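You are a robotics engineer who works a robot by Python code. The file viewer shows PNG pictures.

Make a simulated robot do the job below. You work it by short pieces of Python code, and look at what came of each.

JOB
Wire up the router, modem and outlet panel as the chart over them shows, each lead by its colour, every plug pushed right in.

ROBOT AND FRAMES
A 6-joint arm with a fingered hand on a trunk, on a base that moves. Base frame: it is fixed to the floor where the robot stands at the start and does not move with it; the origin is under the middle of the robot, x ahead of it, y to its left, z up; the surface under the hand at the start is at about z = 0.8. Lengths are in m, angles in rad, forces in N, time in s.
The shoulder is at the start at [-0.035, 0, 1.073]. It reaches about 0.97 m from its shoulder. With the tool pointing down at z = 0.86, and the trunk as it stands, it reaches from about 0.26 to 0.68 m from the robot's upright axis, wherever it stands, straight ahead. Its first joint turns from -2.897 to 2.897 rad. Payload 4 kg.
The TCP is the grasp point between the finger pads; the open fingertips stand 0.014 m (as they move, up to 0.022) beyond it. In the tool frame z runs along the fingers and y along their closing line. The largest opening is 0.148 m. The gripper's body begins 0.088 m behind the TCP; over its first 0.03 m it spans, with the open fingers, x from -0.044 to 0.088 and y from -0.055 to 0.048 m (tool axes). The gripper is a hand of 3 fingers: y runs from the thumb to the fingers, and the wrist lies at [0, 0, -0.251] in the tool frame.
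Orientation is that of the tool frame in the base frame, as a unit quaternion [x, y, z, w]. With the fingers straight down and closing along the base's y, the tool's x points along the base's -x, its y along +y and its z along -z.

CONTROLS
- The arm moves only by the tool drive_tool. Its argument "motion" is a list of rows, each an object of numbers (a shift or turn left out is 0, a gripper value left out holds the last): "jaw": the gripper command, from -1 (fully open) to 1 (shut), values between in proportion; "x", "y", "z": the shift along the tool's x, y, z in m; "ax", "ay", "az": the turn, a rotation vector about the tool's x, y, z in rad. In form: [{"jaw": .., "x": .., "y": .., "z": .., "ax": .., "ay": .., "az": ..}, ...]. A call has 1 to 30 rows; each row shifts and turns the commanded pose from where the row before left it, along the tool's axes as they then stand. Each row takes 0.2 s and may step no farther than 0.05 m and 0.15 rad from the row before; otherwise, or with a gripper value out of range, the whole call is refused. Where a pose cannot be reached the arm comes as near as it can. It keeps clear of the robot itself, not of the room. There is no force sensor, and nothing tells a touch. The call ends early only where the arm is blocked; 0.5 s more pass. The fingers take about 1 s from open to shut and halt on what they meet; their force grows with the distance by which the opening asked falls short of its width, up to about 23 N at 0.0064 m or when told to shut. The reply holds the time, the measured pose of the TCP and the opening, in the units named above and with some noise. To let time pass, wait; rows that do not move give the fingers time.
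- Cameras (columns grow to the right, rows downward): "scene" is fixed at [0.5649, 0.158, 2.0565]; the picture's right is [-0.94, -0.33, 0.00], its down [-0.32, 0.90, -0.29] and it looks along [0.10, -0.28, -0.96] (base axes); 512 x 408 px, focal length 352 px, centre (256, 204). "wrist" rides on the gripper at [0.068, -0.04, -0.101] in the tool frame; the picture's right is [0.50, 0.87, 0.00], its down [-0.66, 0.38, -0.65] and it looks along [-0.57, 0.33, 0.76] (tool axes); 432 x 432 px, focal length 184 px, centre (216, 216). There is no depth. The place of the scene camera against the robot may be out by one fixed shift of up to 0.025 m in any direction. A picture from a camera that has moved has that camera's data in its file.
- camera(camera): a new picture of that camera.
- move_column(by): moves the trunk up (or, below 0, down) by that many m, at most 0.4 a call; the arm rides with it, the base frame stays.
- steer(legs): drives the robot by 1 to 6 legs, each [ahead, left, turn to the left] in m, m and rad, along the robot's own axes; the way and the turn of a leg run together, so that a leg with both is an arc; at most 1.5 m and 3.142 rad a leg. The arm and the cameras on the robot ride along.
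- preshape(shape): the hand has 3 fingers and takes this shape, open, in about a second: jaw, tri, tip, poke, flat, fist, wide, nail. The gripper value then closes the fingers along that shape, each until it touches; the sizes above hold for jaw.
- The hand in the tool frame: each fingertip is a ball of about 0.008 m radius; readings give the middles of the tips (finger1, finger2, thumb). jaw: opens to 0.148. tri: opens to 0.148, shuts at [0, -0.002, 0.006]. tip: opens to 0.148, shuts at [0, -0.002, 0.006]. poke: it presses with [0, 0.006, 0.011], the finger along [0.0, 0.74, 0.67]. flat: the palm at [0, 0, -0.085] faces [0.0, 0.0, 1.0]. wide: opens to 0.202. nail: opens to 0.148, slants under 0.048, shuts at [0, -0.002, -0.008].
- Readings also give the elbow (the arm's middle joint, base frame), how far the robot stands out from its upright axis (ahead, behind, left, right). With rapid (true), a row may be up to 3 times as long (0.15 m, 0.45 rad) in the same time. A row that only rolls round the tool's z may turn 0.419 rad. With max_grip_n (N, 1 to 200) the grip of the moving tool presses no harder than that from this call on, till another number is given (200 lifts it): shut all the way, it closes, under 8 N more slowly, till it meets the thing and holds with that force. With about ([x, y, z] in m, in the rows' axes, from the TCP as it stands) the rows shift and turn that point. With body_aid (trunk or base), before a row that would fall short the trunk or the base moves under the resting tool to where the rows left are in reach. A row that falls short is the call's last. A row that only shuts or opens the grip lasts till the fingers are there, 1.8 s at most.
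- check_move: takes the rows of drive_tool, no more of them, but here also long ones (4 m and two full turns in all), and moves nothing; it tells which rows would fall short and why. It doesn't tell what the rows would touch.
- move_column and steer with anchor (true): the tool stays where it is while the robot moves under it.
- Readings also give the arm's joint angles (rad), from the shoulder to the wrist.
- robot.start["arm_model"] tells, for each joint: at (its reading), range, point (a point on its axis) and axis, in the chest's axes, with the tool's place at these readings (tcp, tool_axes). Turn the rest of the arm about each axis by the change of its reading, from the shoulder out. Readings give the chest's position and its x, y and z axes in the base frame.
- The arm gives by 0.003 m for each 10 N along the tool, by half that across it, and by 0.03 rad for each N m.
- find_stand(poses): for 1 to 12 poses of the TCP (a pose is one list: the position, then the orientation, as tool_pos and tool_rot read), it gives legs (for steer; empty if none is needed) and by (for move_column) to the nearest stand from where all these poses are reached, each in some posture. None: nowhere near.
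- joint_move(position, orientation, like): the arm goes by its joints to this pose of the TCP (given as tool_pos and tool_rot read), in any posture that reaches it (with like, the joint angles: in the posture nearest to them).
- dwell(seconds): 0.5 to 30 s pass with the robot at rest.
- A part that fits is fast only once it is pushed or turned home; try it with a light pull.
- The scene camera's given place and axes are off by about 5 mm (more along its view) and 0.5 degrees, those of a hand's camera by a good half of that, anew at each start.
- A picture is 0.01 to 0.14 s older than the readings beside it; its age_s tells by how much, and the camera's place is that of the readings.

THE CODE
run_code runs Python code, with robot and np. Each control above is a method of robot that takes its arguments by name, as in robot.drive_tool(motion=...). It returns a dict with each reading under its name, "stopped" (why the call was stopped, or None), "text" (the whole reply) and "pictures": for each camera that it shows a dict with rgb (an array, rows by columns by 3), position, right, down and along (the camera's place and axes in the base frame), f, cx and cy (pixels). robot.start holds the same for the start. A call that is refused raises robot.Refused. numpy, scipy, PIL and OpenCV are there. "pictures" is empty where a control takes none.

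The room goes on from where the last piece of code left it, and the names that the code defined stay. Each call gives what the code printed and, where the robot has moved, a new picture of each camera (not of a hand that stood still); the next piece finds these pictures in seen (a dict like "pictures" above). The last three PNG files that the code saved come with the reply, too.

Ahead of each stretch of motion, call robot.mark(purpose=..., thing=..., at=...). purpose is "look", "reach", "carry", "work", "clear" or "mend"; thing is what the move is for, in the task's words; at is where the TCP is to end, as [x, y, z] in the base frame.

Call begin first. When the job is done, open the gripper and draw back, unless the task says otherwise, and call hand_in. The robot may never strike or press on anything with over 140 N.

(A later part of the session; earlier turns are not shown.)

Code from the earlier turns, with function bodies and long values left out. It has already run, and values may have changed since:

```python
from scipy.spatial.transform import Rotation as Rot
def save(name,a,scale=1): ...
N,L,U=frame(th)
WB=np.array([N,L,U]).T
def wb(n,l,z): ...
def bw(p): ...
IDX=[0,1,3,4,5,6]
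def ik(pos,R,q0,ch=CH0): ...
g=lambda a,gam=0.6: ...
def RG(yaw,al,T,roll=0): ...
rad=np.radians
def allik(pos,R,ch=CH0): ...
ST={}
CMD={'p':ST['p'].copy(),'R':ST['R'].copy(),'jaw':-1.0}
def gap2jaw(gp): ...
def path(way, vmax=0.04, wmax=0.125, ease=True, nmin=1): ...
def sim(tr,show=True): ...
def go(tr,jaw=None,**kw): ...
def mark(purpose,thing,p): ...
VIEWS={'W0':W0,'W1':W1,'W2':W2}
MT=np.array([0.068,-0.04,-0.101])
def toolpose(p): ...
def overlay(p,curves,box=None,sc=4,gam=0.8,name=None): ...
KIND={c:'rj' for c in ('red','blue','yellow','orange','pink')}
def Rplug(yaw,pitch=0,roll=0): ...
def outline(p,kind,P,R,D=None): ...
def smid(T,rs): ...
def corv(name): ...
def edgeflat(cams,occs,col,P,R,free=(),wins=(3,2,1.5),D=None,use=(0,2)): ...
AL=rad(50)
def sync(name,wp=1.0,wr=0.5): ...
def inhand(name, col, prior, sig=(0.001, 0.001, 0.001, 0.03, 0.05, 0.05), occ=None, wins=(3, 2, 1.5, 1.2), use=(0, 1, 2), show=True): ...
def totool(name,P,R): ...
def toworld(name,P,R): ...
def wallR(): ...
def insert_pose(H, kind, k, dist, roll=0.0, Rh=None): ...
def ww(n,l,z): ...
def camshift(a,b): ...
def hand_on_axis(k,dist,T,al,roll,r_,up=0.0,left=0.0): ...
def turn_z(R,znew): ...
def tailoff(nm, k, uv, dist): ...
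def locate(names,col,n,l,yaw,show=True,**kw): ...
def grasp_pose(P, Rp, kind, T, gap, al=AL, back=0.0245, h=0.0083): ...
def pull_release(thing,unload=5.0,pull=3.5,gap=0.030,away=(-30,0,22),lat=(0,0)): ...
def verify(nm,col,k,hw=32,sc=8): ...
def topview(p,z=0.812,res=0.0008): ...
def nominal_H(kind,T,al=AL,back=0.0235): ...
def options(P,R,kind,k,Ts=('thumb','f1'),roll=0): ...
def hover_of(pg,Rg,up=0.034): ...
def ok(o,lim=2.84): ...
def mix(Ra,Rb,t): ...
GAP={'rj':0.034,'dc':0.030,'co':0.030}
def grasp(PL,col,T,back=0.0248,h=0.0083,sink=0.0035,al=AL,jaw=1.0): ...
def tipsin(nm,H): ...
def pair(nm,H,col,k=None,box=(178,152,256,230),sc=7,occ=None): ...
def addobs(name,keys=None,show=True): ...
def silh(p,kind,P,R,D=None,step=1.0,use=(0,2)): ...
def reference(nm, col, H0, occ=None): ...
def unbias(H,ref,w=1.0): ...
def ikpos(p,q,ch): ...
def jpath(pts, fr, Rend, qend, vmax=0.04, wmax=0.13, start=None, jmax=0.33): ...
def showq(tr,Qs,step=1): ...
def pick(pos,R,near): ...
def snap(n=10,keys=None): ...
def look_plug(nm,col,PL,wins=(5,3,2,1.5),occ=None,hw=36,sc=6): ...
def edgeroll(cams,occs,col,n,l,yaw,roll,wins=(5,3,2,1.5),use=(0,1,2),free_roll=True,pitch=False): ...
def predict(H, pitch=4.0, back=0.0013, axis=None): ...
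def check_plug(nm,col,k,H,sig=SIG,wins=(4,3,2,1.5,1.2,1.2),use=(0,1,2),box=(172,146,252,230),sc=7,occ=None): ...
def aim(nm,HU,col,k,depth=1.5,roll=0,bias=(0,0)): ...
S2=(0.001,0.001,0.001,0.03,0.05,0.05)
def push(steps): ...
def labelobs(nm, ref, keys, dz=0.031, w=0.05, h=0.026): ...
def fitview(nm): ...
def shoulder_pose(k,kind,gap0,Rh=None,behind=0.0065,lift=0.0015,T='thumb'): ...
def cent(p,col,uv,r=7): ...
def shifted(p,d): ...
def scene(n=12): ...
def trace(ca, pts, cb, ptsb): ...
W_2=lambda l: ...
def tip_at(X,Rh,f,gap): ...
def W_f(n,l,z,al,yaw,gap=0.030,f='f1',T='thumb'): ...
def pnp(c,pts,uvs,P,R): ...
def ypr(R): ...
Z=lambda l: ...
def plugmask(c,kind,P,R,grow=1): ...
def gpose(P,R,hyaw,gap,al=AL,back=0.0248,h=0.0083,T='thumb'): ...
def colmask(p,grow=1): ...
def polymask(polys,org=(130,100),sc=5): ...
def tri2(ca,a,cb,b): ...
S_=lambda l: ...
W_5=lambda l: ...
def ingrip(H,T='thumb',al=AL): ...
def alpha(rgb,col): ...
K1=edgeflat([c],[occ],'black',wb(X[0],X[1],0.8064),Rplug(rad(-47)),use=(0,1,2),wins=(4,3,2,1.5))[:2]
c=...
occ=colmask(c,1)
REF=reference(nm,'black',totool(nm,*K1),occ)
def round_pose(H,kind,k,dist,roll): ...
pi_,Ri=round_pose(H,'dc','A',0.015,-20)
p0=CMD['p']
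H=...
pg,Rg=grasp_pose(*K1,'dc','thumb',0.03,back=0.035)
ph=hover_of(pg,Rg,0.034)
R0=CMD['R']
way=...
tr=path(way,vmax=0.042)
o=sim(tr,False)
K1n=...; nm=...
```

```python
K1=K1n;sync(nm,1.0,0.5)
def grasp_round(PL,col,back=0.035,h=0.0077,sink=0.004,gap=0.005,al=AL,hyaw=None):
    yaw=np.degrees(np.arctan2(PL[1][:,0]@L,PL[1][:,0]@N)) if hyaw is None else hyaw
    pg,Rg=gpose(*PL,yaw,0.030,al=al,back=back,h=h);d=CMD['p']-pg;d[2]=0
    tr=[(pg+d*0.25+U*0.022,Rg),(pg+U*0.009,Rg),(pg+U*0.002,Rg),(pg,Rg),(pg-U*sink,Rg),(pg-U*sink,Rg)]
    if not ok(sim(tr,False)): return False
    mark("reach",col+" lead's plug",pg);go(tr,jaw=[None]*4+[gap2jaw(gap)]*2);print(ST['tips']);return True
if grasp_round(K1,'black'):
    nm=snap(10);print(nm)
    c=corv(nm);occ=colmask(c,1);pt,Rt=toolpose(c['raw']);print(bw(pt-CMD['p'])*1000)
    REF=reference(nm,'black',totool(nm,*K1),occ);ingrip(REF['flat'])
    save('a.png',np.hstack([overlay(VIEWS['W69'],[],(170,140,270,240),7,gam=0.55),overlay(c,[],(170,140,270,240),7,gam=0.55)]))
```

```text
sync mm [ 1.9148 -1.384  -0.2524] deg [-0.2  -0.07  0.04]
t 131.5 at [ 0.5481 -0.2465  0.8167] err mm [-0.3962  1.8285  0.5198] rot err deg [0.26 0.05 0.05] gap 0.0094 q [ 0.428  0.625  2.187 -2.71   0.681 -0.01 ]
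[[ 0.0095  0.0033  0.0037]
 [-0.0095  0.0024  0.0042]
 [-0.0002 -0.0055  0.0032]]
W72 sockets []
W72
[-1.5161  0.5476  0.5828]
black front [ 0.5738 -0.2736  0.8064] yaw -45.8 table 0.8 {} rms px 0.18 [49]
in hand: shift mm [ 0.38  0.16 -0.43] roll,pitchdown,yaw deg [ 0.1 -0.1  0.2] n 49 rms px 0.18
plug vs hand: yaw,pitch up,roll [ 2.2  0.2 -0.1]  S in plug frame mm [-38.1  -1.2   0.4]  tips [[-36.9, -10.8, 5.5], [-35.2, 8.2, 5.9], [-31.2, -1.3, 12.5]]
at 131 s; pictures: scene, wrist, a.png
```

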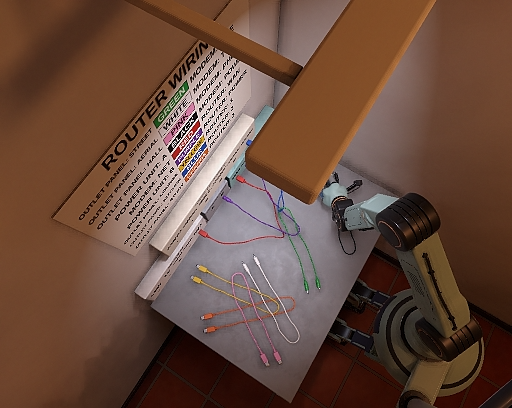

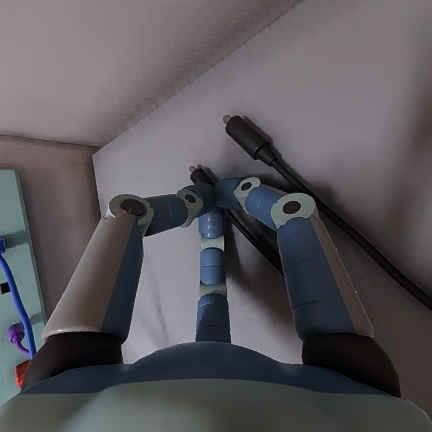

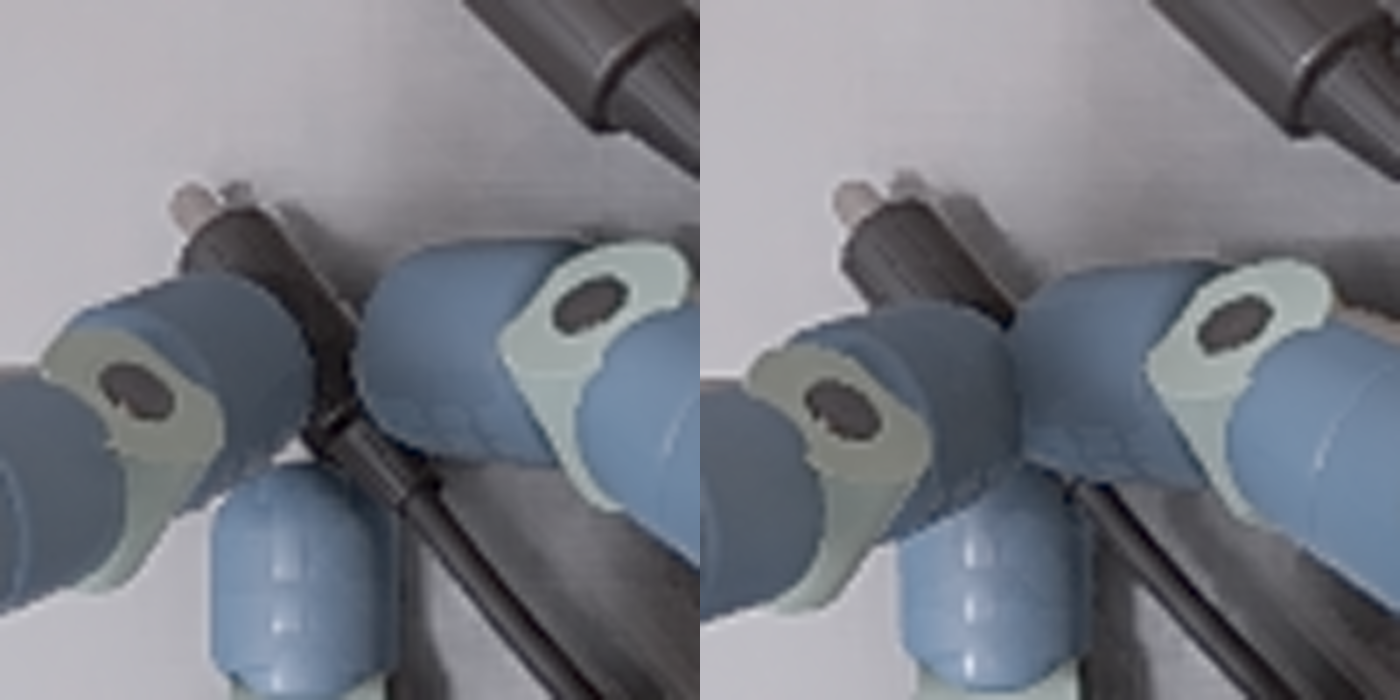

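```python
K1=toworld(nm,*REF['flat'])
pg,Rg=gpose(*K1,-46,0.030,back=0.0245,h=0.0082,T='f1')
print('grasp',bw(pg),[q[IDX].round(2).tolist() for q in allik(pg,Rg,ST['ch'])])
Hn=nominal_H('dc','f1')
for k in ('A','MPOWER','TV','LINE','AERIAL','STREET'):
    for ro in (15,0,-15):
        Rh=wallR()@WB.T@RG(0,AL,'f1',rad(ro));p_,_=insert_pose(Hn,'dc',k,0.0,Rh=Rh)
        print(k,ro,[q[IDX].round(2).tolist() for q in allik(p_,Rh,ST['ch'])])
ph=hover_of(pg,Rg,0.03)
qe=pick(ph,Rg,np.array([0,0,0,0,0.4,-0.7,1.0]));print(qe[IDX])
st=(CMD['p']+U*0.025,CMD['R'],ST['q'])
tr,Qs=jpath([wb(0.55,-0.215,0.875),wb(0.555,-0.215,0.875),ph],[0.3,0.7,1.0],Rg,qe,start=st,jmax=0.36)
showq(tr,Qs)
for p,R in tr: print('cam',bw(p+R@MT),'wrist',bw(p-0.251*R[:,2]))
```

```text
grasp [ 0.5587 -0.2581  0.8207] [[0.45, 0.63, 2.15, -2.77, 0.65, -2.1], [0.45, 0.63, 2.15, 0.37, -0.65, 1.04]]
A 15 [[0.03, 0.54, 1.74, 2.33, 0.27, -1.12], [0.03, 0.54, 1.74, -0.81, -0.27, 2.02]]
A 0 [[-0.06, 0.53, 1.73, 0.27, -0.17, 0.8], [-0.06, 0.53, 1.73, -2.86, 0.17, -2.34]]
A -15 [[-0.14, 0.55, 1.72, 1.05, -0.33, -0.11]]
MPOWER 15 [[-0.24, 0.57, 1.68, 0.22, -0.18, 1.14]]
MPOWER 0 [[-0.32, 0.59, 1.63, 1.24, -0.29, -0.02]]
MPOWER -15 [[-0.4, 0.64, 1.56, 1.49, -0.51, -0.42], [-0.4, 0.64, 1.56, -1.65, 0.51, 2.72]]
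TV 15 [[-0.43, 0.66, 1.52, 1.15, -0.23, 0.32], [-0.43, 0.66, 1.53, -1.99, 0.23, -2.82]]
TV 0 [[-0.51, 0.7, 1.43, 1.64, -0.43, -0.33], [-0.51, 0.7, 1.43, -1.51, 0.43, 2.81]]
TV -15 [[-0.57, 0.77, 1.32, 1.75, -0.66, -0.61], [-0.57, 0.77, 1.32, -1.4, 0.66, 2.53]]
LINE 15 [[-0.52, 0.72, 1.4, 1.48, -0.29, 0.03]]
LINE 0 [[-0.59, 0.78, 1.28, 1.79, -0.51, -0.46], [-0.59, 0.78, 1.28, -1.35, 0.51, 2.69]]
LINE -15 [[-0.64, 0.86, 1.14, 1.86, -0.74, -0.72], [-0.64, 0.86, 1.14, -1.28, 0.74, 2.42]]
AERIAL 15 [[-0.14, 0.34, 1.63, 0.4, 0.12, 0.92], [-0.14, 0.34, 1.63, -2.74, -0.12, -2.22]]
AERIAL 0 [[-0.23, 0.35, 1.59, 2.29, -0.26, -1.15], [-0.23, 0.35, 1.59, -0.85, 0.26, 2.0]]
AERIAL -15 [[-0.32, 0.39, 1.55, 1.97, -0.47, -1.0], [-0.32, 0.39, 1.55, -1.17, 0.47, 2.14]]
STREET 15 [[-0.29, 0.38, 1.56, -0.54, 0.16, 1.92], [-0.29, 0.38, 1.56, 2.6, -0.16, -1.22]]
STREET 0 [[-0.37, 0.41, 1.5, 2.17, -0.38, -0.96], [-0.37, 0.41, 1.5, -0.97, 0.38, 2.18]]
STREET -15 [[-0.45, 0.46, 1.43, 1.99, -0.61, -0.98], [-0.45, 0.46, 1.43, -1.15, 0.61, 2.16]]
[ 0.4171  0.5419  2.1864  0.4507 -0.6093  0.9827]
[ 0.42  0.55  2.2  -2.63  0.62 -0.02] [ 0.548 -0.245  0.845] wrist [ 0.42 -0.1   1.01] z [ 0.5  -0.57 -0.65]
[ 0.39  0.52  2.19 -2.52  0.57  0.01] [ 0.548 -0.238  0.851] wrist [ 0.43 -0.09  1.02] z [ 0.47 -0.58 -0.67]
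[ 0.38  0.5   2.18 -2.41  0.53  0.05] [ 0.548 -0.233  0.857] wrist [ 0.44 -0.09  1.03] z [ 0.44 -0.58 -0.69]
[ 0.37  0.48  2.17 -2.31  0.49  0.08] [ 0.548 -0.228  0.862] wrist [ 0.44 -0.08  1.04] z [ 0.42 -0.57 -0.71]
[ 0.36  0.46  2.16 -2.21  0.45  0.11] [ 0.549 -0.224  0.866] wrist [ 0.45 -0.08  1.05] z [ 0.39 -0.56 -0.73]
[ 0.36  0.44  2.14 -2.11  0.41  0.14] [ 0.549 -0.221  0.869] wrist [ 0.45 -0.08  1.06] z [ 0.38 -0.55 -0.75]
[ 0.36  0.43  2.13 -2.02  0.37  0.17] [ 0.549 -0.218  0.872] wrist [ 0.46 -0.08  1.06] z [ 0.36 -0.53 -0.76]
[ 0.36  0.42  2.12 -1.93  0.34  0.2 ] [ 0.549 -0.217  0.873] wrist [ 0.46 -0.09  1.07] z [ 0.35 -0.51 -0.78]
[ 0.37  0.42  2.11 -1.84  0.3   0.23] [ 0.55  -0.215  0.875] wrist [ 0.46 -0.09  1.08] z [ 0.34 -0.49 -0.8 ]
[ 0.38  0.41  2.09 -1.75  0.27  0.26] [ 0.55  -0.215  0.875] wrist [ 0.46 -0.1   1.08] z [ 0.34 -0.47 -0.82]
[ 0.4   0.41  2.08 -1.66  0.23  0.29] [ 0.55  -0.215  0.875] wrist [ 0.47 -0.1   1.08] z [ 0.34 -0.44 -0.83]
[ 0.41  0.41  2.07 -1.58  0.2   0.32] [ 0.551 -0.215  0.875] wrist [ 0.47 -0.11  1.09] z [ 0.34 -0.42 -0.84]
[ 0.42  0.4   2.07 -1.49  0.16  0.35] [ 0.551 -0.215  0.875] wrist [ 0.47 -0.12  1.09] z [ 0.34 -0.39 -0.85]
[ 0.44  0.4   2.07 -1.4   0.13  0.38] [ 0.552 -0.215  0.875] wrist [ 0.46 -0.12  1.09] z [ 0.35 -0.37 -0.86]
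[ 0.45  0.4   2.06 -1.32  0.09  0.4 ] [ 0.552 -0.215  0.875] wrist [ 0.46 -0.13  1.09] z [ 0.36 -0.35 -0.86]
[ 0.47  0.4   2.07 -1.23  0.06  0.43] [ 0.553 -0.215  0.875] wrist [ 0.46 -0.13  1.09] z [ 0.38 -0.32 -0.87]
[ 0.48  0.4   2.07 -1.14  0.02  0.46] [ 0.553 -0.215  0.875] wrist [ 0.45 -0.14  1.09] z [ 0.39 -0.3  -0.87]
[ 0.5   0.4   2.08 -1.05 -0.01  0.49] [ 0.553 -0.215  0.875] wrist [ 0.45 -0.14  1.09] z [ 0.41 -0.29 -0.86]
[ 0.51  0.4   2.08 -0.97 -0.05  0.52] [ 0.554 -0.215  0.875] wrist [ 0.45 -0.15  1.09] z [ 0.43 -0.27 -0.86]
[ 0.52  0.4   2.09 -0.88 -0.08  0.55] [ 0.554 -0.215  0.875] wrist [ 0.44 -0.15  1.09] z [ 0.45 -0.26 -0.85]
[ 0.53  0.4   2.11 -0.79 -0.12  0.58] [ 0.554 -0.215  0.875] wrist [ 0.44 -0.15  1.09] z [ 0.47 -0.26 -0.84]
[ 0.53  0.4   2.12 -0.69 -0.15  0.61] [ 0.555 -0.215  0.875] wrist [ 0.43 -0.15  1.08] z [ 0.49 -0.26 -0.83]
[ 0.54  0.4   2.14 -0.6  -0.19  0.64] [ 0.555 -0.215  0.875] wrist [ 0.43 -0.15  1.08] z [ 0.51 -0.26 -0.82]
[ 0.54  0.4   2.15 -0.5  -0.23  0.67] [ 0.555 -0.215  0.875] wrist [ 0.42 -0.15  1.08] z [ 0.53 -0.27 -0.8 ]
[ 0.54  0.41  2.17 -0.41 -0.27  0.7 ] [ 0.555 -0.215  0.875] wrist [ 0.42 -0.15  1.07] z [ 0.55 -0.28 -0.79]
[ 0.53  0.41  2.18 -0.31 -0.31  0.73] [ 0.556 -0.217  0.874] wrist [ 0.41 -0.14  1.07] z [ 0.56 -0.3  -0.77]
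[ 0.53  0.42  2.19 -0.21 -0.35  0.77] [ 0.556 -0.218  0.872] wrist [ 0.41 -0.14  1.06] z [ 0.57 -0.32 -0.75]
[ 0.52  0.44  2.2  -0.1  -0.39  0.8 ] [ 0.557 -0.221  0.869] wrist [ 0.41 -0.13  1.05] z [ 0.58 -0.35 -0.74]
[ 0.5   0.45  2.21  0.   -0.43  0.84] [ 0.558 -0.224  0.867] wrist [ 0.41 -0.13  1.05] z [ 0.58 -0.38 -0.72]
[ 0.49  0.47  2.21  0.11 -0.47  0.87] [ 0.558 -0.228  0.863] wrist [ 0.41 -0.12  1.04] z [ 0.58 -0.42 -0.7 ]
[ 0.46  0.49  2.21  0.22 -0.52  0.91] [ 0.559 -0.232  0.859] wrist [ 0.42 -0.12  1.03] z [ 0.57 -0.46 -0.68]
[ 0.44  0.52  2.2   0.34 -0.56  0.95] [ 0.56  -0.236  0.855] wrist [ 0.42 -0.11  1.02] z [ 0.55 -0.5  -0.66]
[ 0.42  0.53  2.19  0.42 -0.6   0.97] [ 0.561 -0.239  0.852] wrist [ 0.43 -0.1   1.01] z [ 0.54 -0.54 -0.65]
[ 0.42  0.54  2.19  0.45 -0.61  0.98] [ 0.561 -0.24   0.851] wrist [ 0.43 -0.1   1.01] z [ 0.53 -0.55 -0.64]
cam [ 0.4608 -0.2502  0.9383] wrist [ 0.4242 -0.1004  1.0086]
cam [ 0.4564 -0.2409  0.9405] wrist [ 0.4316 -0.093   1.0194]
cam [ 0.4522 -0.2319  0.9416] wrist [ 0.4383 -0.0877  1.0295]
cam [ 0.4486 -0.2232  0.942 ] wrist [ 0.4442 -0.0844  1.0391]
cam [ 0.4455 -0.2147  0.9415] wrist [ 0.4494 -0.0829  1.048 ]
cam [ 0.4432 -0.2064  0.9404] wrist [ 0.4539 -0.083   1.0562]
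cam [ 0.4416 -0.1984  0.9388] wrist [ 0.4577 -0.0847  1.0635]
cam [ 0.4408 -0.1907  0.9367] wrist [ 0.4608 -0.0878  1.0699]
cam [ 0.4408 -0.1833  0.9343] wrist [ 0.4632 -0.092   1.0754]
cam [ 0.4417 -0.1764  0.9316] wrist [ 0.4649 -0.0973  1.0798]
cam [ 0.4434 -0.1697  0.929 ] wrist [ 0.4659 -0.1033  1.0833]
cam [ 0.4458 -0.163   0.9268] wrist [ 0.4659 -0.1095  1.0864]
cam [ 0.4489 -0.1564  0.9251] wrist [ 0.465  -0.1157  1.0889]
cam [ 0.4527 -0.1499  0.924 ] wrist [ 0.4633 -0.1218  1.0908]
cam [ 0.457  -0.1438  0.9233] wrist [ 0.4609 -0.1277  1.092 ]
cam [ 0.462  -0.1379  0.9233] wrist [ 0.4577 -0.1332  1.0926]
cam [ 0.4675 -0.1325  0.9237] wrist [ 0.454  -0.1381  1.0926]
cam [ 0.4734 -0.1276  0.9247] wrist [ 0.4498 -0.1423  1.0919]
cam [ 0.4798 -0.1233  0.9262] wrist [ 0.4452 -0.1458  1.0906]
cam [ 0.4864 -0.1196  0.9282] wrist [ 0.4404 -0.1484  1.0888]
cam [ 0.4933 -0.1167  0.9306] wrist [ 0.4354 -0.15    1.0864]
cam [ 0.5004 -0.1144  0.9334] wrist [ 0.4305 -0.1506  1.0835]
cam [ 0.5075 -0.1129  0.9365] wrist [ 0.4257 -0.15    1.0802]
cam [ 0.5146 -0.1121  0.9399] wrist [ 0.4211 -0.1482  1.0766]
cam [ 0.5217 -0.1123  0.9431] wrist [ 0.4171 -0.1455  1.0724]
cam [ 0.5288 -0.114   0.9457] wrist [ 0.4141 -0.1422  1.0672]
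cam [ 0.5361 -0.117   0.9477] wrist [ 0.4121 -0.1383  1.0612]
cam [ 0.5432 -0.1212  0.9489] wrist [ 0.4112 -0.1337  1.0545]
cam [ 0.5501 -0.1266  0.9494] wrist [ 0.4117 -0.1286  1.0471]
cam [ 0.5568 -0.1328  0.9493] wrist [ 0.4135 -0.1228  1.0391]
cam [ 0.5632 -0.1398  0.9484] wrist [ 0.4167 -0.1164  1.0305]
cam [ 0.5691 -0.1472  0.9471] wrist [ 0.4215 -0.1094  1.0214]
cam [ 0.5729 -0.1526  0.9459] wrist [ 0.4258 -0.1042  1.0148]
cam [ 0.5744 -0.1549  0.9454] wrist [ 0.4279 -0.102   1.012 ]
at 131 s; pictures: none, as the robot has not moved
```

```python
for k in ('A','MPOWER'):
    for al in (50,55):
        for ro in (15,10,5,0,-5,-10):
            Rh=wallR()@WB.T@RG(0,rad(al),'f1',rad(ro));p_,_=insert_pose(nominal_H('dc','f1',rad(al)),'dc',k,0.0,Rh=Rh)
            print(k,al,ro,[q[IDX].round(2).tolist() for q in allik(p_,Rh,ST['ch']) if q[4]+q[6]<-4])
```

```text
A 50 15 []
A 50 10 []
A 50 5 []
A 50 0 [[-0.06, 0.53, 1.73, -2.86, 0.17, -2.34]]
A 50 -5 [[-0.09, 0.53, 1.73, -2.47, 0.21, -2.78]]
A 50 -10 []
A 55 15 []
A 55 10 []
A 55 5 []
A 55 0 []
A 55 -5 [[-0.09, 0.54, 1.79, -2.76, 0.34, -2.49]]
A 55 -10 [[-0.11, 0.55, 1.78, -2.57, 0.37, -2.73]]
MPOWER 50 15 []
MPOWER 50 10 [[-0.27, 0.57, 1.66, -2.46, 0.19, -2.5]]
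MPOWER 50 5 [[-0.3, 0.58, 1.65, -2.11, 0.23, -2.9]]
MPOWER 50 0 []
MPOWER 50 -5 []
MPOWER 50 -10 []
MPOWER 55 15 []
MPOWER 55 10 [[-0.28, 0.58, 1.72, -2.66, 0.33, -2.3]]
MPOWER 55 5 [[-0.3, 0.59, 1.7, -2.44, 0.35, -2.57]]
MPOWER 55 0 [[-0.33, 0.59, 1.69, -2.25, 0.38, -2.8]]
MPOWER 55 -5 [[-0.35, 0.6, 1.67, -2.11, 0.43, -3.0]]
MPOWER 55 -10 []
at 131 s; pictures: none, as the robot has not moved
```

```python
sync(nm,1.0,0.5)
AL1=rad(53)
pg,Rg=gpose(*K1,-47,0.030,al=AL1,back=0.0245,h=0.0082,T='f1')
Rz=lambda a:Rot.from_rotvec([0,0,a]).as_matrix()
Rt_=RG(rad(-47),AL1,'thumb');a=Rot.from_matrix(Rt_.T@Rg).as_rotvec();print(a)
ph=pg+U*0.032+(hover_of(pg,Rg,0.03)-pg-U*0.03)*0.6
tr=[(CMD['p']+U*0.002,CMD['R']),(CMD['p']*0.5+ph*0.5+U*0.002,mix(CMD['R'],Rt_,0.5)),(ph,Rt_)]+[(ph,Rt_@Rz(a[2]*f)) for f in (0.16,0.35,0.54,0.73,0.9,1.0)]
o=sim(tr)
if ok(o):
    mark("mend","grip on the black lead's plug",pg)
    go(tr,jaw=[gap2jaw(0.030)]+[None]*8)
    nm=snap(12);print(nm)
    K1=look_plug(nm,'black',K1,wins=(6,4,3,2,1.5))
```

```text
sync mm [-1.5161  0.5476  0.5828] deg [0.24 0.06 0.04]
[ 0.     -0.     -2.0944]
[[ 0.43  0.62  2.19 -2.71  0.68 -0.01  0.    0.55 -0.25  0.82  0.42 -0.11  0.98]
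 [ 0.42  0.59  2.2  -2.7   0.68 -0.03  0.    0.55 -0.25  0.84  0.42 -0.1   0.99]
 [ 0.42  0.56  2.2  -2.69  0.69 -0.05  0.    0.56 -0.25  0.85  0.42 -0.1   1.  ]
 [ 0.42  0.56  2.2  -2.69  0.69 -0.38  0.    0.56 -0.25  0.85  0.42 -0.1   1.  ]
 [ 0.42  0.56  2.2  -2.69  0.69 -0.78  0.    0.56 -0.25  0.85  0.42 -0.1   1.  ]
 [ 0.42  0.56  2.2  -2.69  0.69 -1.18  0.    0.56 -0.25  0.85  0.42 -0.1   1.  ]
 [ 0.42  0.56  2.2  -2.69  0.69 -1.58  0.    0.56 -0.25  0.85  0.42 -0.1   1.  ]
 [ 0.42  0.56  2.2  -2.69  0.69 -1.93  0.    0.56 -0.25  0.85  0.42 -0.1   1.  ]
 [ 0.42  0.56  2.2  -2.69  0.69 -2.14  0.    0.56 -0.25  0.85  0.42 -0.1   1.  ]]
t 133.7 at [ 0.5601 -0.2456  0.8527] err mm [ 0.4702  1.362  -0.1147] rot err deg [-0.25  0.05  0.14] gap 0.0302 q [ 0.412  0.557  2.201 -2.683  0.691 -2.149]
W73 sockets []
W73
black front [ 0.5751 -0.2725  0.8064] yaw -45.0 table 0.8 {} rms px 0.17 [65]
at 134 s; pictures: scene, wrist, a.png
```

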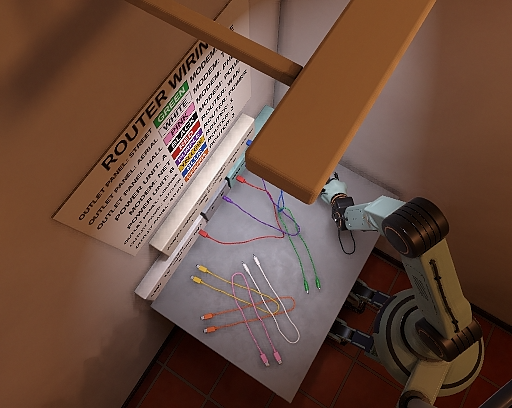

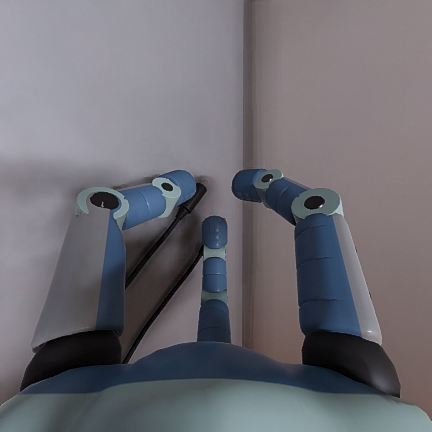

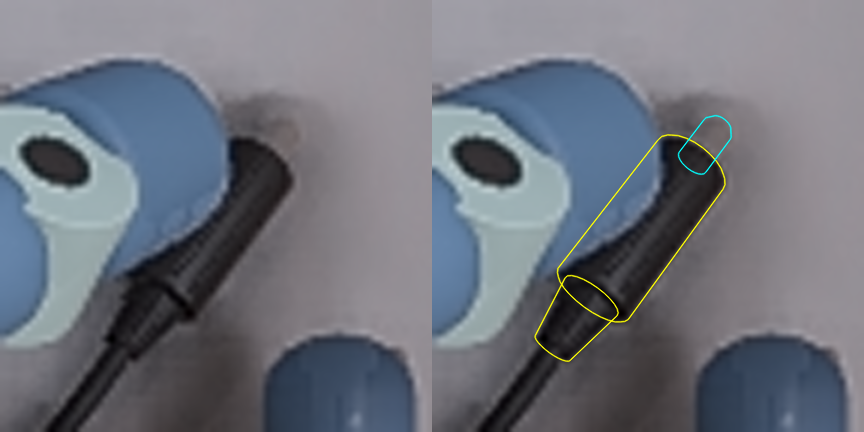

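```python
sync(nm,1.0,0.5)
def grasp2(PL,col,T,back=0.0245,h=0.008,sink=0.003,al=AL,hyaw=None,gap=None,jaw=1.0):
    gap=gap or GAP[KIND[col]]
    yaw=np.degrees(np.arctan2(PL[1][:,0]@L,PL[1][:,0]@N)) if hyaw is None else hyaw
    pg,Rg=gpose(*PL,yaw,gap,al=al,back=back,h=h,T=T);d=CMD['p']-pg;d[2]=0
    tr=[(pg+d*0.25+U*0.022,Rg),(pg+U*0.009,Rg),(pg+U*0.002,Rg),(pg,Rg),(pg-U*sink,Rg),(pg-U*sink,Rg)]
    if CMD['p'][2]-pg[2]>0.04: tr=[(pg+d*0.65+U*(CMD['p'][2]-pg[2]+0.022)/2,mix(CMD['R'],Rg,0.5))]+tr
    if not ok(sim(tr,False)): return False
    mark("reach",col+" lead's plug",pg);go(tr,jaw=[None]*(len(tr)-2)+[jaw]*2);print(ST['tips']);return True
if grasp2(K1,'black','f1',al=AL1,hyaw=-46):
    nm=snap(10);print(nm)
    c=corv(nm);occ=colmask(c,1);pt,Rt=toolpose(c['raw']);print(bw(pt-CMD['p'])*1000)
    REF=reference(nm,'black',totool(nm,*K1),occ);ingrip(REF['flat'],'f1',AL1)
    save('a.png',pair(nm,REF['flat'],'black',None,(170,150,260,245),7,occ))
```

```text
sync mm [1.0046 0.7928 0.0687] deg [-0.26  0.07  0.1 ]
t 135.4 at [ 0.5589 -0.2558  0.818 ] err mm [-0.4263  0.9988  0.3853] rot err deg [-0.1  -0.12 -0.22] gap 0.0066 q [ 0.44   0.656  2.168 -2.772  0.75  -2.082]
[[ 0.0086  0.0049  0.008 ]
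 [-0.0129  0.009   0.0064]
 [-0.0004 -0.0137  0.0061]]
W74 sockets []
W74
[0.4815 0.4603 0.4481]
black front [ 0.5758 -0.2731  0.8064] yaw -45.3 table 0.8 {} rms px 0.23 [52]
in hand: shift mm [ 0.46 -0.43 -0.7 ] roll,pitchdown,yaw deg [ 0.9  0.6 -0.1] n 50 rms px 0.19
plug vs hand: yaw,pitch up,roll [ 0.7 -0.2 -0. ]  S in plug frame mm [-23.5   0.4   1.6]  tips [[-10.8, 0.3, 14.8], [-22.2, -13.9, 2.5], [-22.4, 12.0, 2.3]]
at 135 s; pictures: scene, wrist, a.png
```

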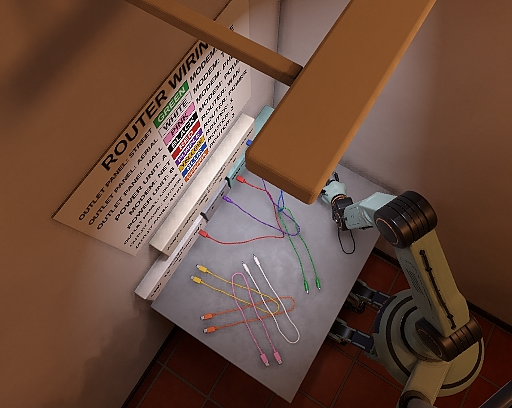

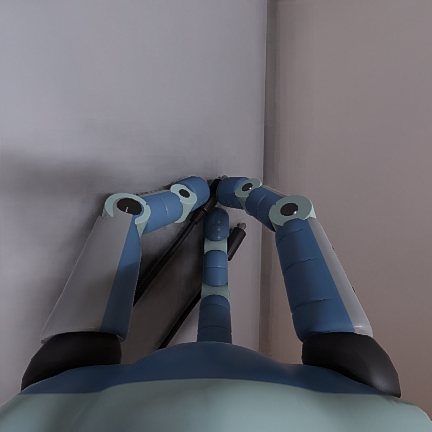

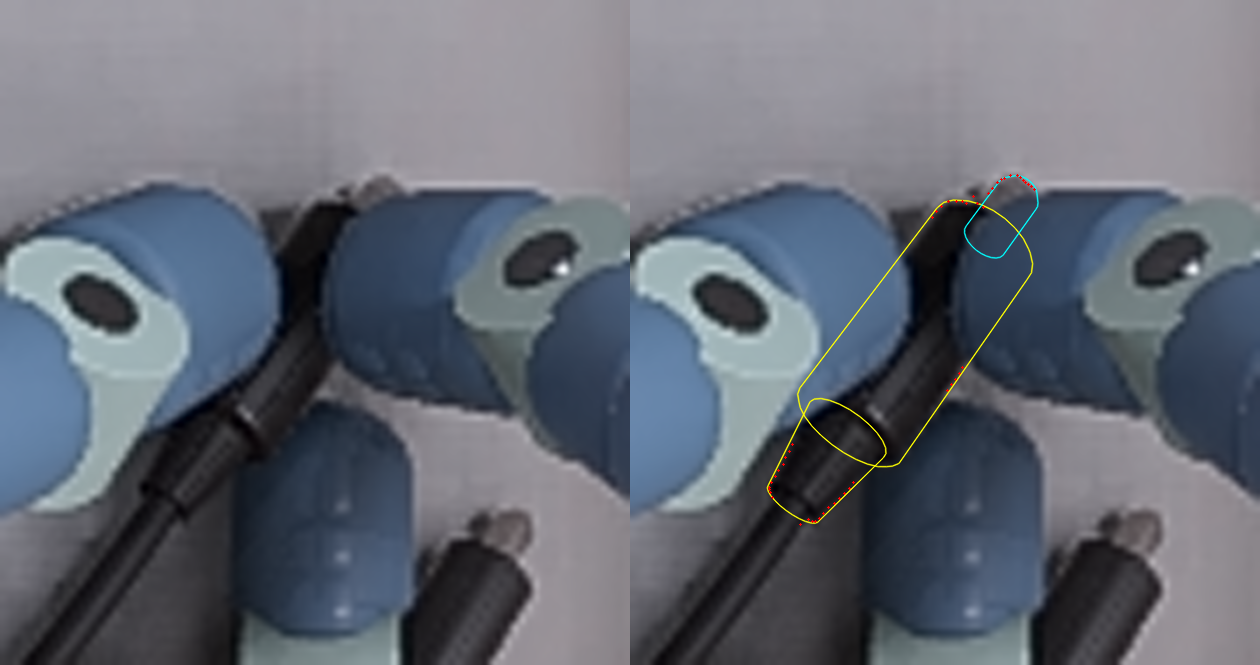

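```python
H=REF['flat']
def round_pose(H,kind,k,dist,roll,T='thumb',al=AL):
    Rh=wallR()@WB.T@RG(0,al,T,rad(roll));a=Rh@H[1][:,0];n=wallR()[:,0];v=np.cross(a,n)
    Rh=Rot.from_rotvec(v/max(np.linalg.norm(v),1e-9)*np.arcsin(np.linalg.norm(v))).as_matrix()@Rh
    return insert_pose(H,kind,k,dist,Rh=Rh)
pi_,Ri=round_pose(H,'dc','A',0.015,-6,'f1',AL1)
p0=CMD['p'].copy()
mark("carry","black lead's plug to power unit socket A",pi_)
go([(p0+U*0.008,CMD['R']),(p0+U*0.028,CMD['R']),(p0+U*0.05,CMD['R'])]);print(ST['tips'])
nm=snap(10);c=corv(nm);occ=colmask(c,1)
H=inhand(nm,'black',H,sig=(0.002,0.002,0.002,0.01,0.15,0.15),occ=occ,wins=(5,4,3,2,1.5,1.2));ingrip(H,'f1',AL1)
save('a.png',pair(nm,H,'black',None,(170,150,260,245),7,occ))
```

```text
t 136.5 at [ 0.5586 -0.2566  0.8686] err mm [-0.7574  0.2048  0.9853] rot err deg [-0.1  -0.12 -0.22] gap 0.0 q [ 0.454  0.522  2.201 -2.744  0.653 -2.135]
[[ 0.0041  0.0028  0.0057]
 [-0.0093  0.0047  0.0076]
 [-0.0004 -0.0089  0.0073]]
W75 sockets []
in hand: shift mm [ 1.29 -1.88  1.2 ] roll,pitchdown,yaw deg [  0.  10. -11.] n 23 rms px 0.21
plug vs hand: yaw,pitch up,roll [-10.3 -10.1  -1. ]  S in plug frame mm [-25.1   1.3  -0.4]  tips [[-19.3, 2.2, 11.4], [-20.8, -6.8, 1.2], [-23.6, 9.3, 1.9]]
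at 136 s; pictures: scene, wrist, a.png
```

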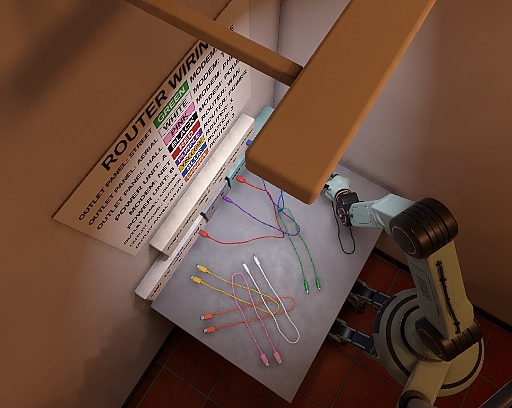

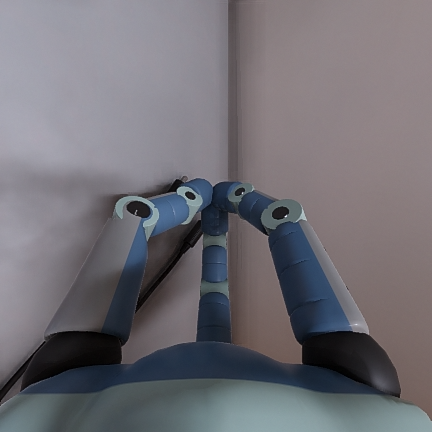

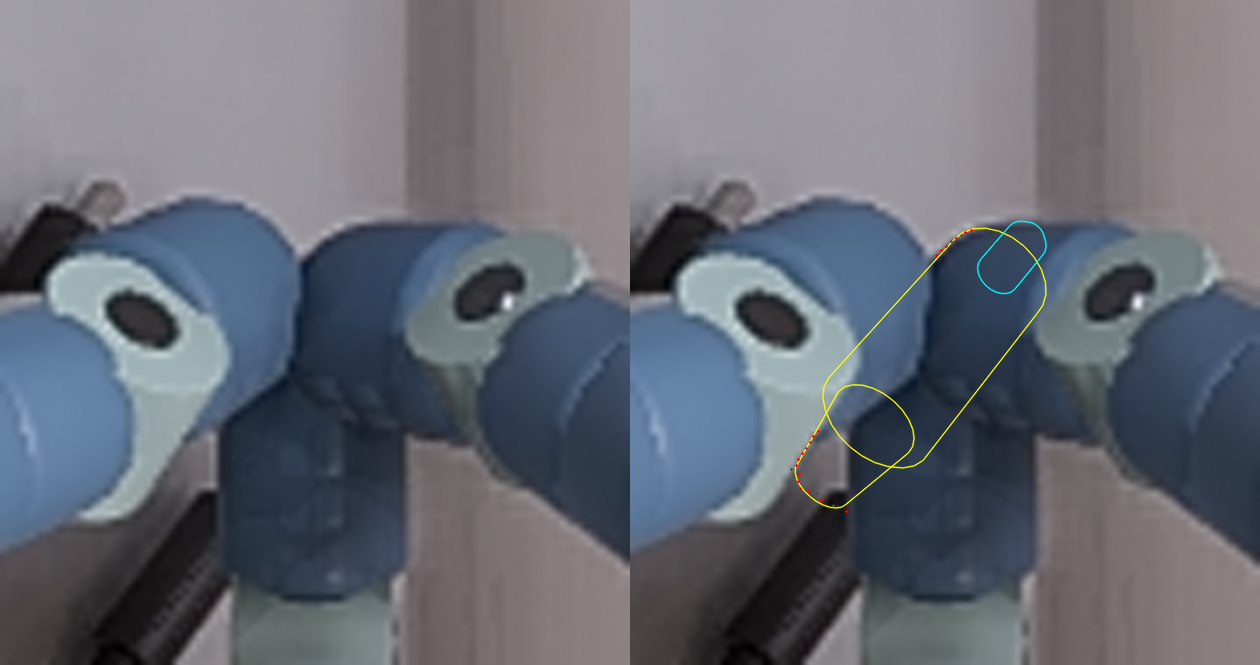

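```python
pg,Rg=gpose(*K1,-46,0.030,al=AL1,back=0.026,h=0.008,T='f1')
ph=hover_of(pg,Rg,0.030)
mark("mend","grip on the black lead's plug",pg)
go([(0.5*(CMD['p']+ph),Rg),(ph,Rg)],jaw=gap2jaw(0.030))
nm=snap(12);print(nm)
K1=look_plug(nm,'black',K1,wins=(6,4,3,2,1.5))
```

```text
t 137.4 at [ 0.5596 -0.237   0.8515] err mm [-0.5642  0.7787  0.8853] rot err deg [-0.04 -0.09 -0.09] gap 0.0307 q [ 0.403  0.557  2.218 -2.7    0.71  -2.131]
W76 sockets []
W76
black front [ 0.5782 -0.2717  0.8064] yaw -40.5 table 0.8 {} rms px 0.16 [73]
at 137 s; pictures: scene, wrist, a.png
```

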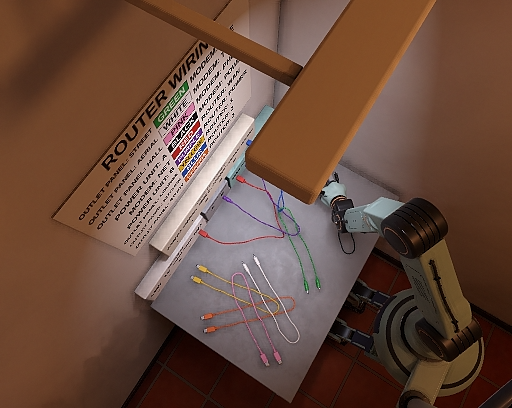

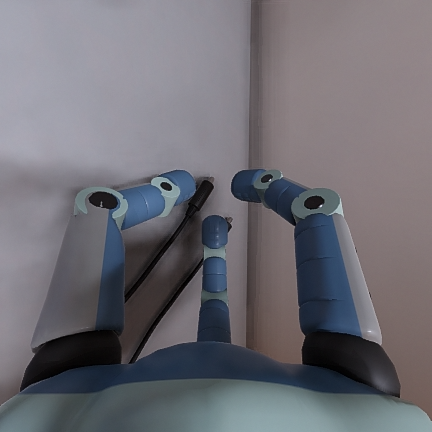

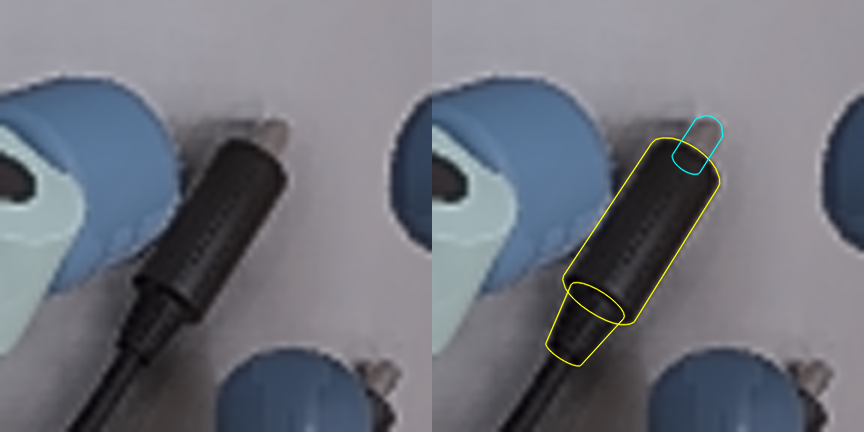

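```python
sync(nm,1.0,0.5)
if grasp2(K1,'black','f1',al=AL1,hyaw=-44,back=0.0255,h=0.008,sink=0.0036,jaw=gap2jaw(0.010)):
    nm=snap(10);print(nm)
    c=corv(nm);occ=colmask(c,1);pt,Rt=toolpose(c['raw']);print(bw(pt-CMD['p'])*1000)
    REF=reference(nm,'black',totool(nm,*K1),occ);ingrip(REF['flat'],'f1',AL1)
    save('a.png',pair(nm,REF['flat'],'black',None,(170,150,260,245),7,occ))
```

```text
sync mm [ 0.0379 -0.8731  0.1545] deg [-0.07 -0.14 -0.09]
t 139.1 at [ 0.5612 -0.2551  0.8183] err mm [0.8419 1.5402 1.2853] rot err deg [-0.12 -0.4  -0.05] gap 0.02 q [ 0.452  0.658  2.173 -2.827  0.756 -2.066]
[[ 0.0025 -0.0001 -0.0024]
 [-0.0049  0.0087  0.001 ]
 [ 0.0001 -0.0113  0.0019]]
W77 sockets []
W77
[ 1.1651 -0.3366  1.6624]
black front [ 0.5797 -0.2734  0.8064] yaw -40.3 table 0.8 {} rms px 0.33 [33]
in hand: shift mm [ 0.04 -0.09 -0.2 ] roll,pitchdown,yaw deg [ 0.1 -1.5  0.6] n 32 rms px 0.31
plug vs hand: yaw,pitch up,roll [ 3.8 -0.3  0.1]  S in plug frame mm [-24.7   0.7   2.2]  tips [[-24.9, 2.1, 15.5], [-24.2, -9.3, 11.8], [-25.5, 10.7, 6.7]]
at 139 s; pictures: scene, wrist, a.png
```

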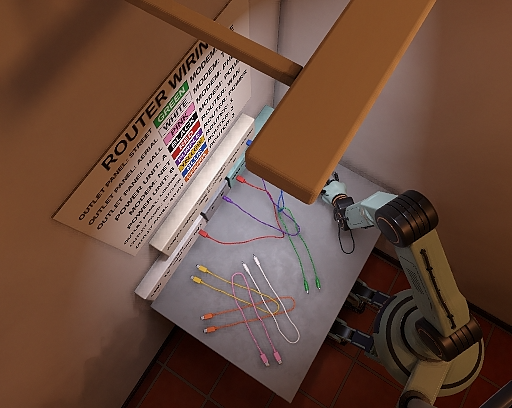

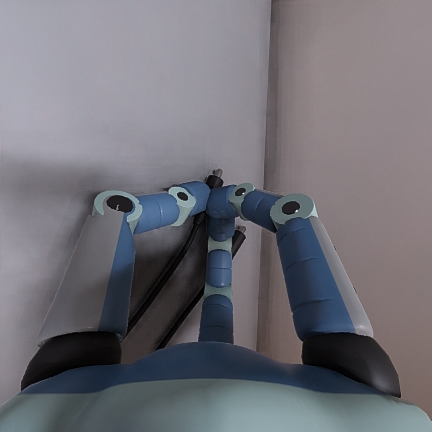

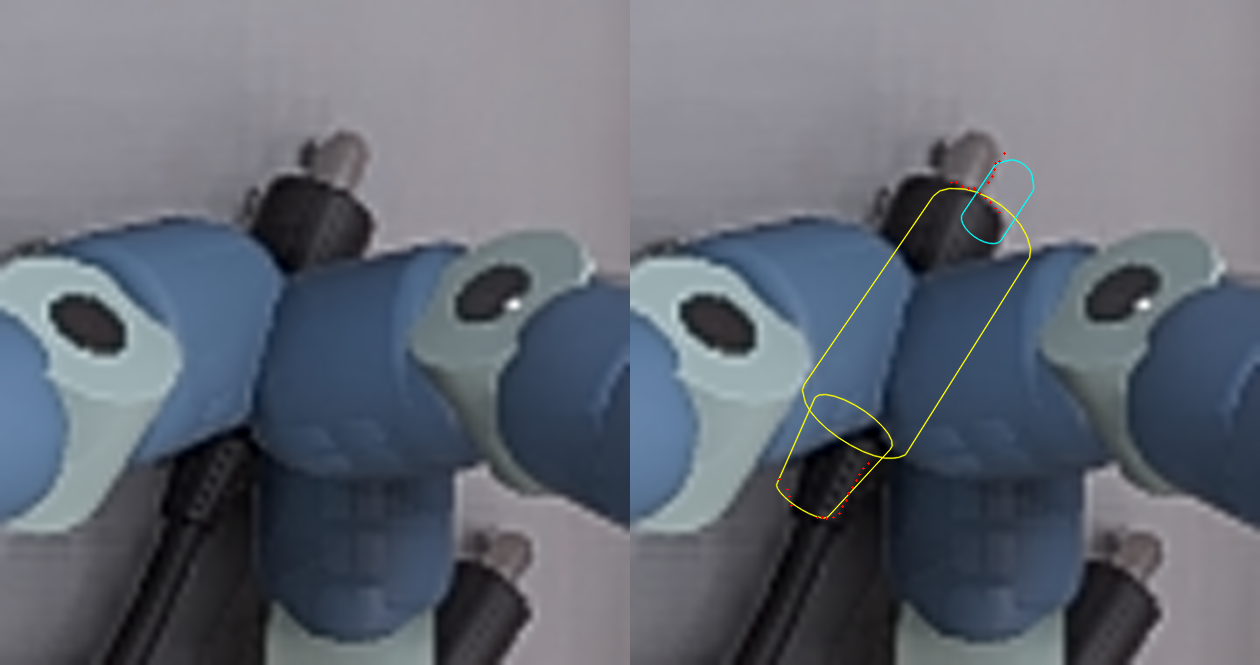

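```python
sync(nm,1.0,0.5)
Kx=(K1[0]+N*0.004,Rplug(rad(-37)))
pg,Rg=gpose(*Kx,-44.5,0.026,al=AL,back=0.0255,h=0.0086,T='thumb')
ph=hover_of(pg,Rg,0.032)
Rf=Rg@Rz(-2.0944)
tr=[(CMD['p']+U*0.002,CMD['R']),(CMD['p']*0.5+ph*0.5+U*0.003,mix(CMD['R'],Rf,0.5)),(ph,Rf)]+[(ph,Rf@Rz(2.0944*f)) for f in (0.16,0.35,0.54,0.73,0.9,1.0)]
o=sim(tr)
if ok(o,2.855):
    mark("mend","grip on the black lead's plug",pg)
    go(tr,jaw=[gap2jaw(0.026)]+[None]*8)
    nm=snap(12);print(nm)
    K1=look_plug(nm,'black',Kx,wins=(7,5,4,3,2,1.5))
```

```text
sync mm [ 1.1651 -0.3366  1.6624] deg [-0.17 -0.28 -0.07]
[[ 0.46  0.65  2.17 -2.83  0.75 -2.07  0.    0.56 -0.26  0.82  0.42 -0.12  0.97]
 [ 0.48  0.59  2.19 -2.84  0.68 -2.08  0.    0.55 -0.26  0.84  0.41 -0.12  0.99]
 [ 0.49  0.54  2.21 -2.85  0.62 -2.09  0.    0.54 -0.26  0.85  0.41 -0.13  1.01]
 [ 0.49  0.54  2.21 -2.85  0.62 -1.75  0.    0.54 -0.26  0.85  0.41 -0.13  1.01]
 [ 0.49  0.54  2.21 -2.85  0.62 -1.35  0.    0.54 -0.26  0.85  0.41 -0.13  1.01]
 [ 0.49  0.54  2.21 -2.85  0.62 -0.95  0.    0.54 -0.26  0.85  0.41 -0.13  1.01]
 [ 0.49  0.54  2.21 -2.85  0.62 -0.56  0.    0.54 -0.26  0.85  0.41 -0.13  1.01]
 [ 0.49  0.54  2.21 -2.85  0.62 -0.2   0.    0.54 -0.26  0.85  0.41 -0.13  1.01]
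 [ 0.49  0.54  2.21 -2.85  0.62  0.01  0.    0.54 -0.26  0.85  0.41 -0.13  1.01]]
t 141.4 at [ 0.5439 -0.2602  0.8515] err mm [-0.478   0.4545 -0.8142] rot err deg [ 0.26  0.2  -0.06] gap 0.0255 q [ 0.492  0.532  2.215 -2.845  0.611  0.009]
W78 sockets ['1', '3']
W78
black front [ 0.5803 -0.2687  0.8064] yaw -34.1 table 0.8 {} rms px 0.17 [70]
at 141 s; pictures: scene, wrist, a.png
```

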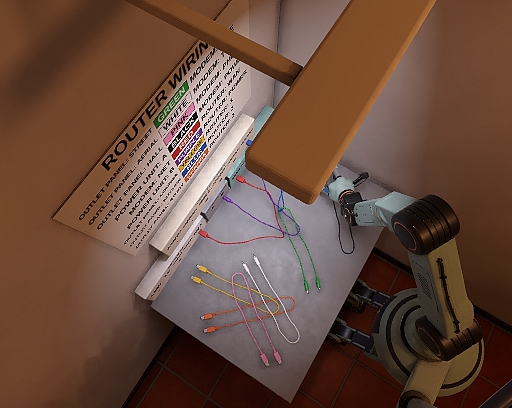

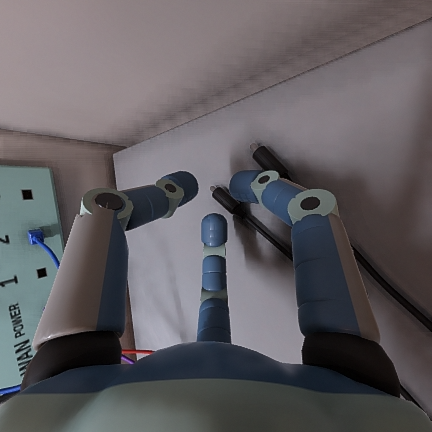

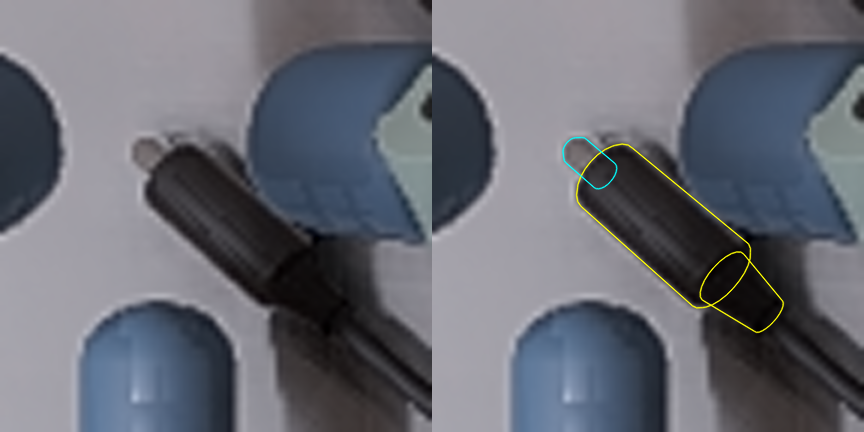

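```python
sync(nm,1.0,0.5)
for al in (50,48,46):
    for hy in (-44,-42,-40,-38):
        pg,Rg=gpose(*K1,hy,0.026,al=rad(al),back=0.0255,h=0.0086);q,e=ik(pg,Rg,ST['q'],ST['ch']);print(al,hy,q[IDX].round(2),round(e*1000,2))
Kp=(K1[0]-K1[1][:,1]*0.002,K1[1])
if grasp2(Kp,'black','thumb',al=rad(48),hyaw=-42,back=0.0255,h=0.0087,sink=0.0012,gap=0.026,jaw=gap2jaw(0.0135)):
    nm=snap(10);print(nm)
    c=corv(nm);occ=colmask(c,1);pt,Rt=toolpose(c['raw']);print(bw(pt-CMD['p'])*1000)
    Pf=edgeflat([c],[occ],'black',Kp[0],Rplug(rad(-38)),use=(0,1,2),wins=(5,4,3,2,1.5))[:2]
    REF=reference(nm,'black',totool(nm,*Pf),occ);ingrip(REF['flat'],'thumb',rad(48))
    save('a.png',pair(nm,REF['flat'],'black',None,(170,150,260,245),7,occ))
```

```text
sync mm [-1.638   0.756  -1.3195] deg [ 0.24  0.18 -0.03]
50 -44 [ 0.46  0.63  2.15 -2.83  0.66  0.01] 0.0
50 -42 [ 0.47  0.63  2.16 -2.86  0.66  0.01] 2.68
50 -40 [ 0.47  0.63  2.16 -2.86  0.66 -0.01] 7.8
50 -38 [ 0.47  0.63  2.16 -2.86  0.65 -0.03] 12.92
48 -44 [ 0.47  0.62  2.14 -2.83  0.59  0.  ] 0.0
48 -42 [ 0.48  0.62  2.14 -2.86  0.6   0.01] 2.51
48 -40 [ 0.47  0.62  2.14 -2.86  0.59 -0.02] 7.48
48 -38 [ 0.47  0.62  2.14 -2.86  0.59 -0.04] 12.45
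46 -44 [ 0.47  0.61  2.12 -2.82  0.53 -0.01] 0.0
46 -42 [ 0.48  0.61  2.13 -2.86  0.53 -0.  ] 2.26
46 -40 [ 0.48  0.61  2.12 -2.86  0.53 -0.03] 7.07
46 -38 [ 0.48  0.61  2.12 -2.86  0.53 -0.05] 11.87
NOT OK
[[ 0.49  0.56  2.17 -2.86  0.56 -0.01  3.01  0.56 -0.26  0.84  0.42 -0.13  1.01]
 [ 0.48  0.6   2.15 -2.86  0.58 -0.    2.68  0.56 -0.26  0.83  0.42 -0.13  1.  ]
 [ 0.48  0.61  2.14 -2.86  0.59  0.    2.95  0.56 -0.26  0.82  0.42 -0.13  0.99]
 [ 0.48  0.62  2.14 -2.86  0.6   0.    3.03  0.56 -0.26  0.82  0.42 -0.13  0.99]
 [ 0.48  0.62  2.14 -2.86  0.6   0.    3.07  0.56 -0.26  0.82  0.42 -0.13  0.99]
 [ 0.48  0.62  2.14 -2.86  0.6   0.    3.07  0.56 -0.26  0.82  0.42 -0.13  0.99]]
at 141 s; pictures: none, as the robot has not moved
```

```python
pg,Rg=gpose(*K1,-44.3,0.026,al=AL,back=0.0255,h=0.0087);lt=-K1[1][:,1];d=CMD['p']-pg;d[2]=0
tr=[(pg+d*0.3+U*0.021,Rg),(pg+U*0.008+lt*0.001,Rg),(pg+U*0.001+lt*0.001,Rg),(pg+lt*0.0042,Rg),(pg+lt*0.0042-U*0.0012,Rg),(pg+lt*0.0042-U*0.0012,Rg)]
if ok(sim(tr,False),2.855):
    mark("reach","black lead's plug",pg);go(tr,jaw=[None]*4+[gap2jaw(0.0135)]*2);print(ST['tips'])
    nm=snap(10);print(nm)
    c=corv(nm);occ=colmask(c,1);pt,Rt=toolpose(c['raw']);print(bw(pt-CMD['p'])*1000)
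    Pf=edgeflat([c],[occ],'black',K1[0]+lt*0.007,Rplug(rad(-41)),use=(0,1,2),wins=(5,4,3,2,1.5))[:2]
    REF=reference(nm,'black',totool(nm,*Pf),occ);ingrip(REF['flat'])
    save('a.png',pair(nm,REF['flat'],'black',None,(170,150,260,245),7,occ))
```

```text
t 143.0 at [ 0.5589 -0.2583  0.8195] err mm [0.4118 1.1931 0.2858] rot err deg [0.01 0.34 0.01] gap 0.0134 q [ 0.468  0.632  2.152 -2.824  0.649  0.009]
[[ 0.0136  0.0072  0.0061]
 [-0.015   0.0064  0.0065]
 [ 0.0002 -0.0135  0.0045]]
W79 sockets []
W79
[ 0.7474  0.3912 -0.3431]
black front [ 0.5785 -0.2745  0.8064] yaw -40.6 table 0.8 {} rms px 0.19 [54]
black front [ 0.5785 -0.2744  0.8064] yaw -40.6 table 0.8 {} rms px 0.17 [52]
in hand: shift mm [-0.17 -0.11  0.18] roll,pitchdown,yaw deg [-0.1 -0.3 -0.1] n 53 rms px 0.16
plug vs hand: yaw,pitch up,roll [3.8 0.3 0.1]  S in plug frame mm [-25.6  -0.8   2.5]  tips [[-25.5, -14.4, 3.1], [-22.8, 14.1, 3.4], [-12.5, -1.8, 19.9]]
at 143 s; pictures: scene, wrist, a.png
```

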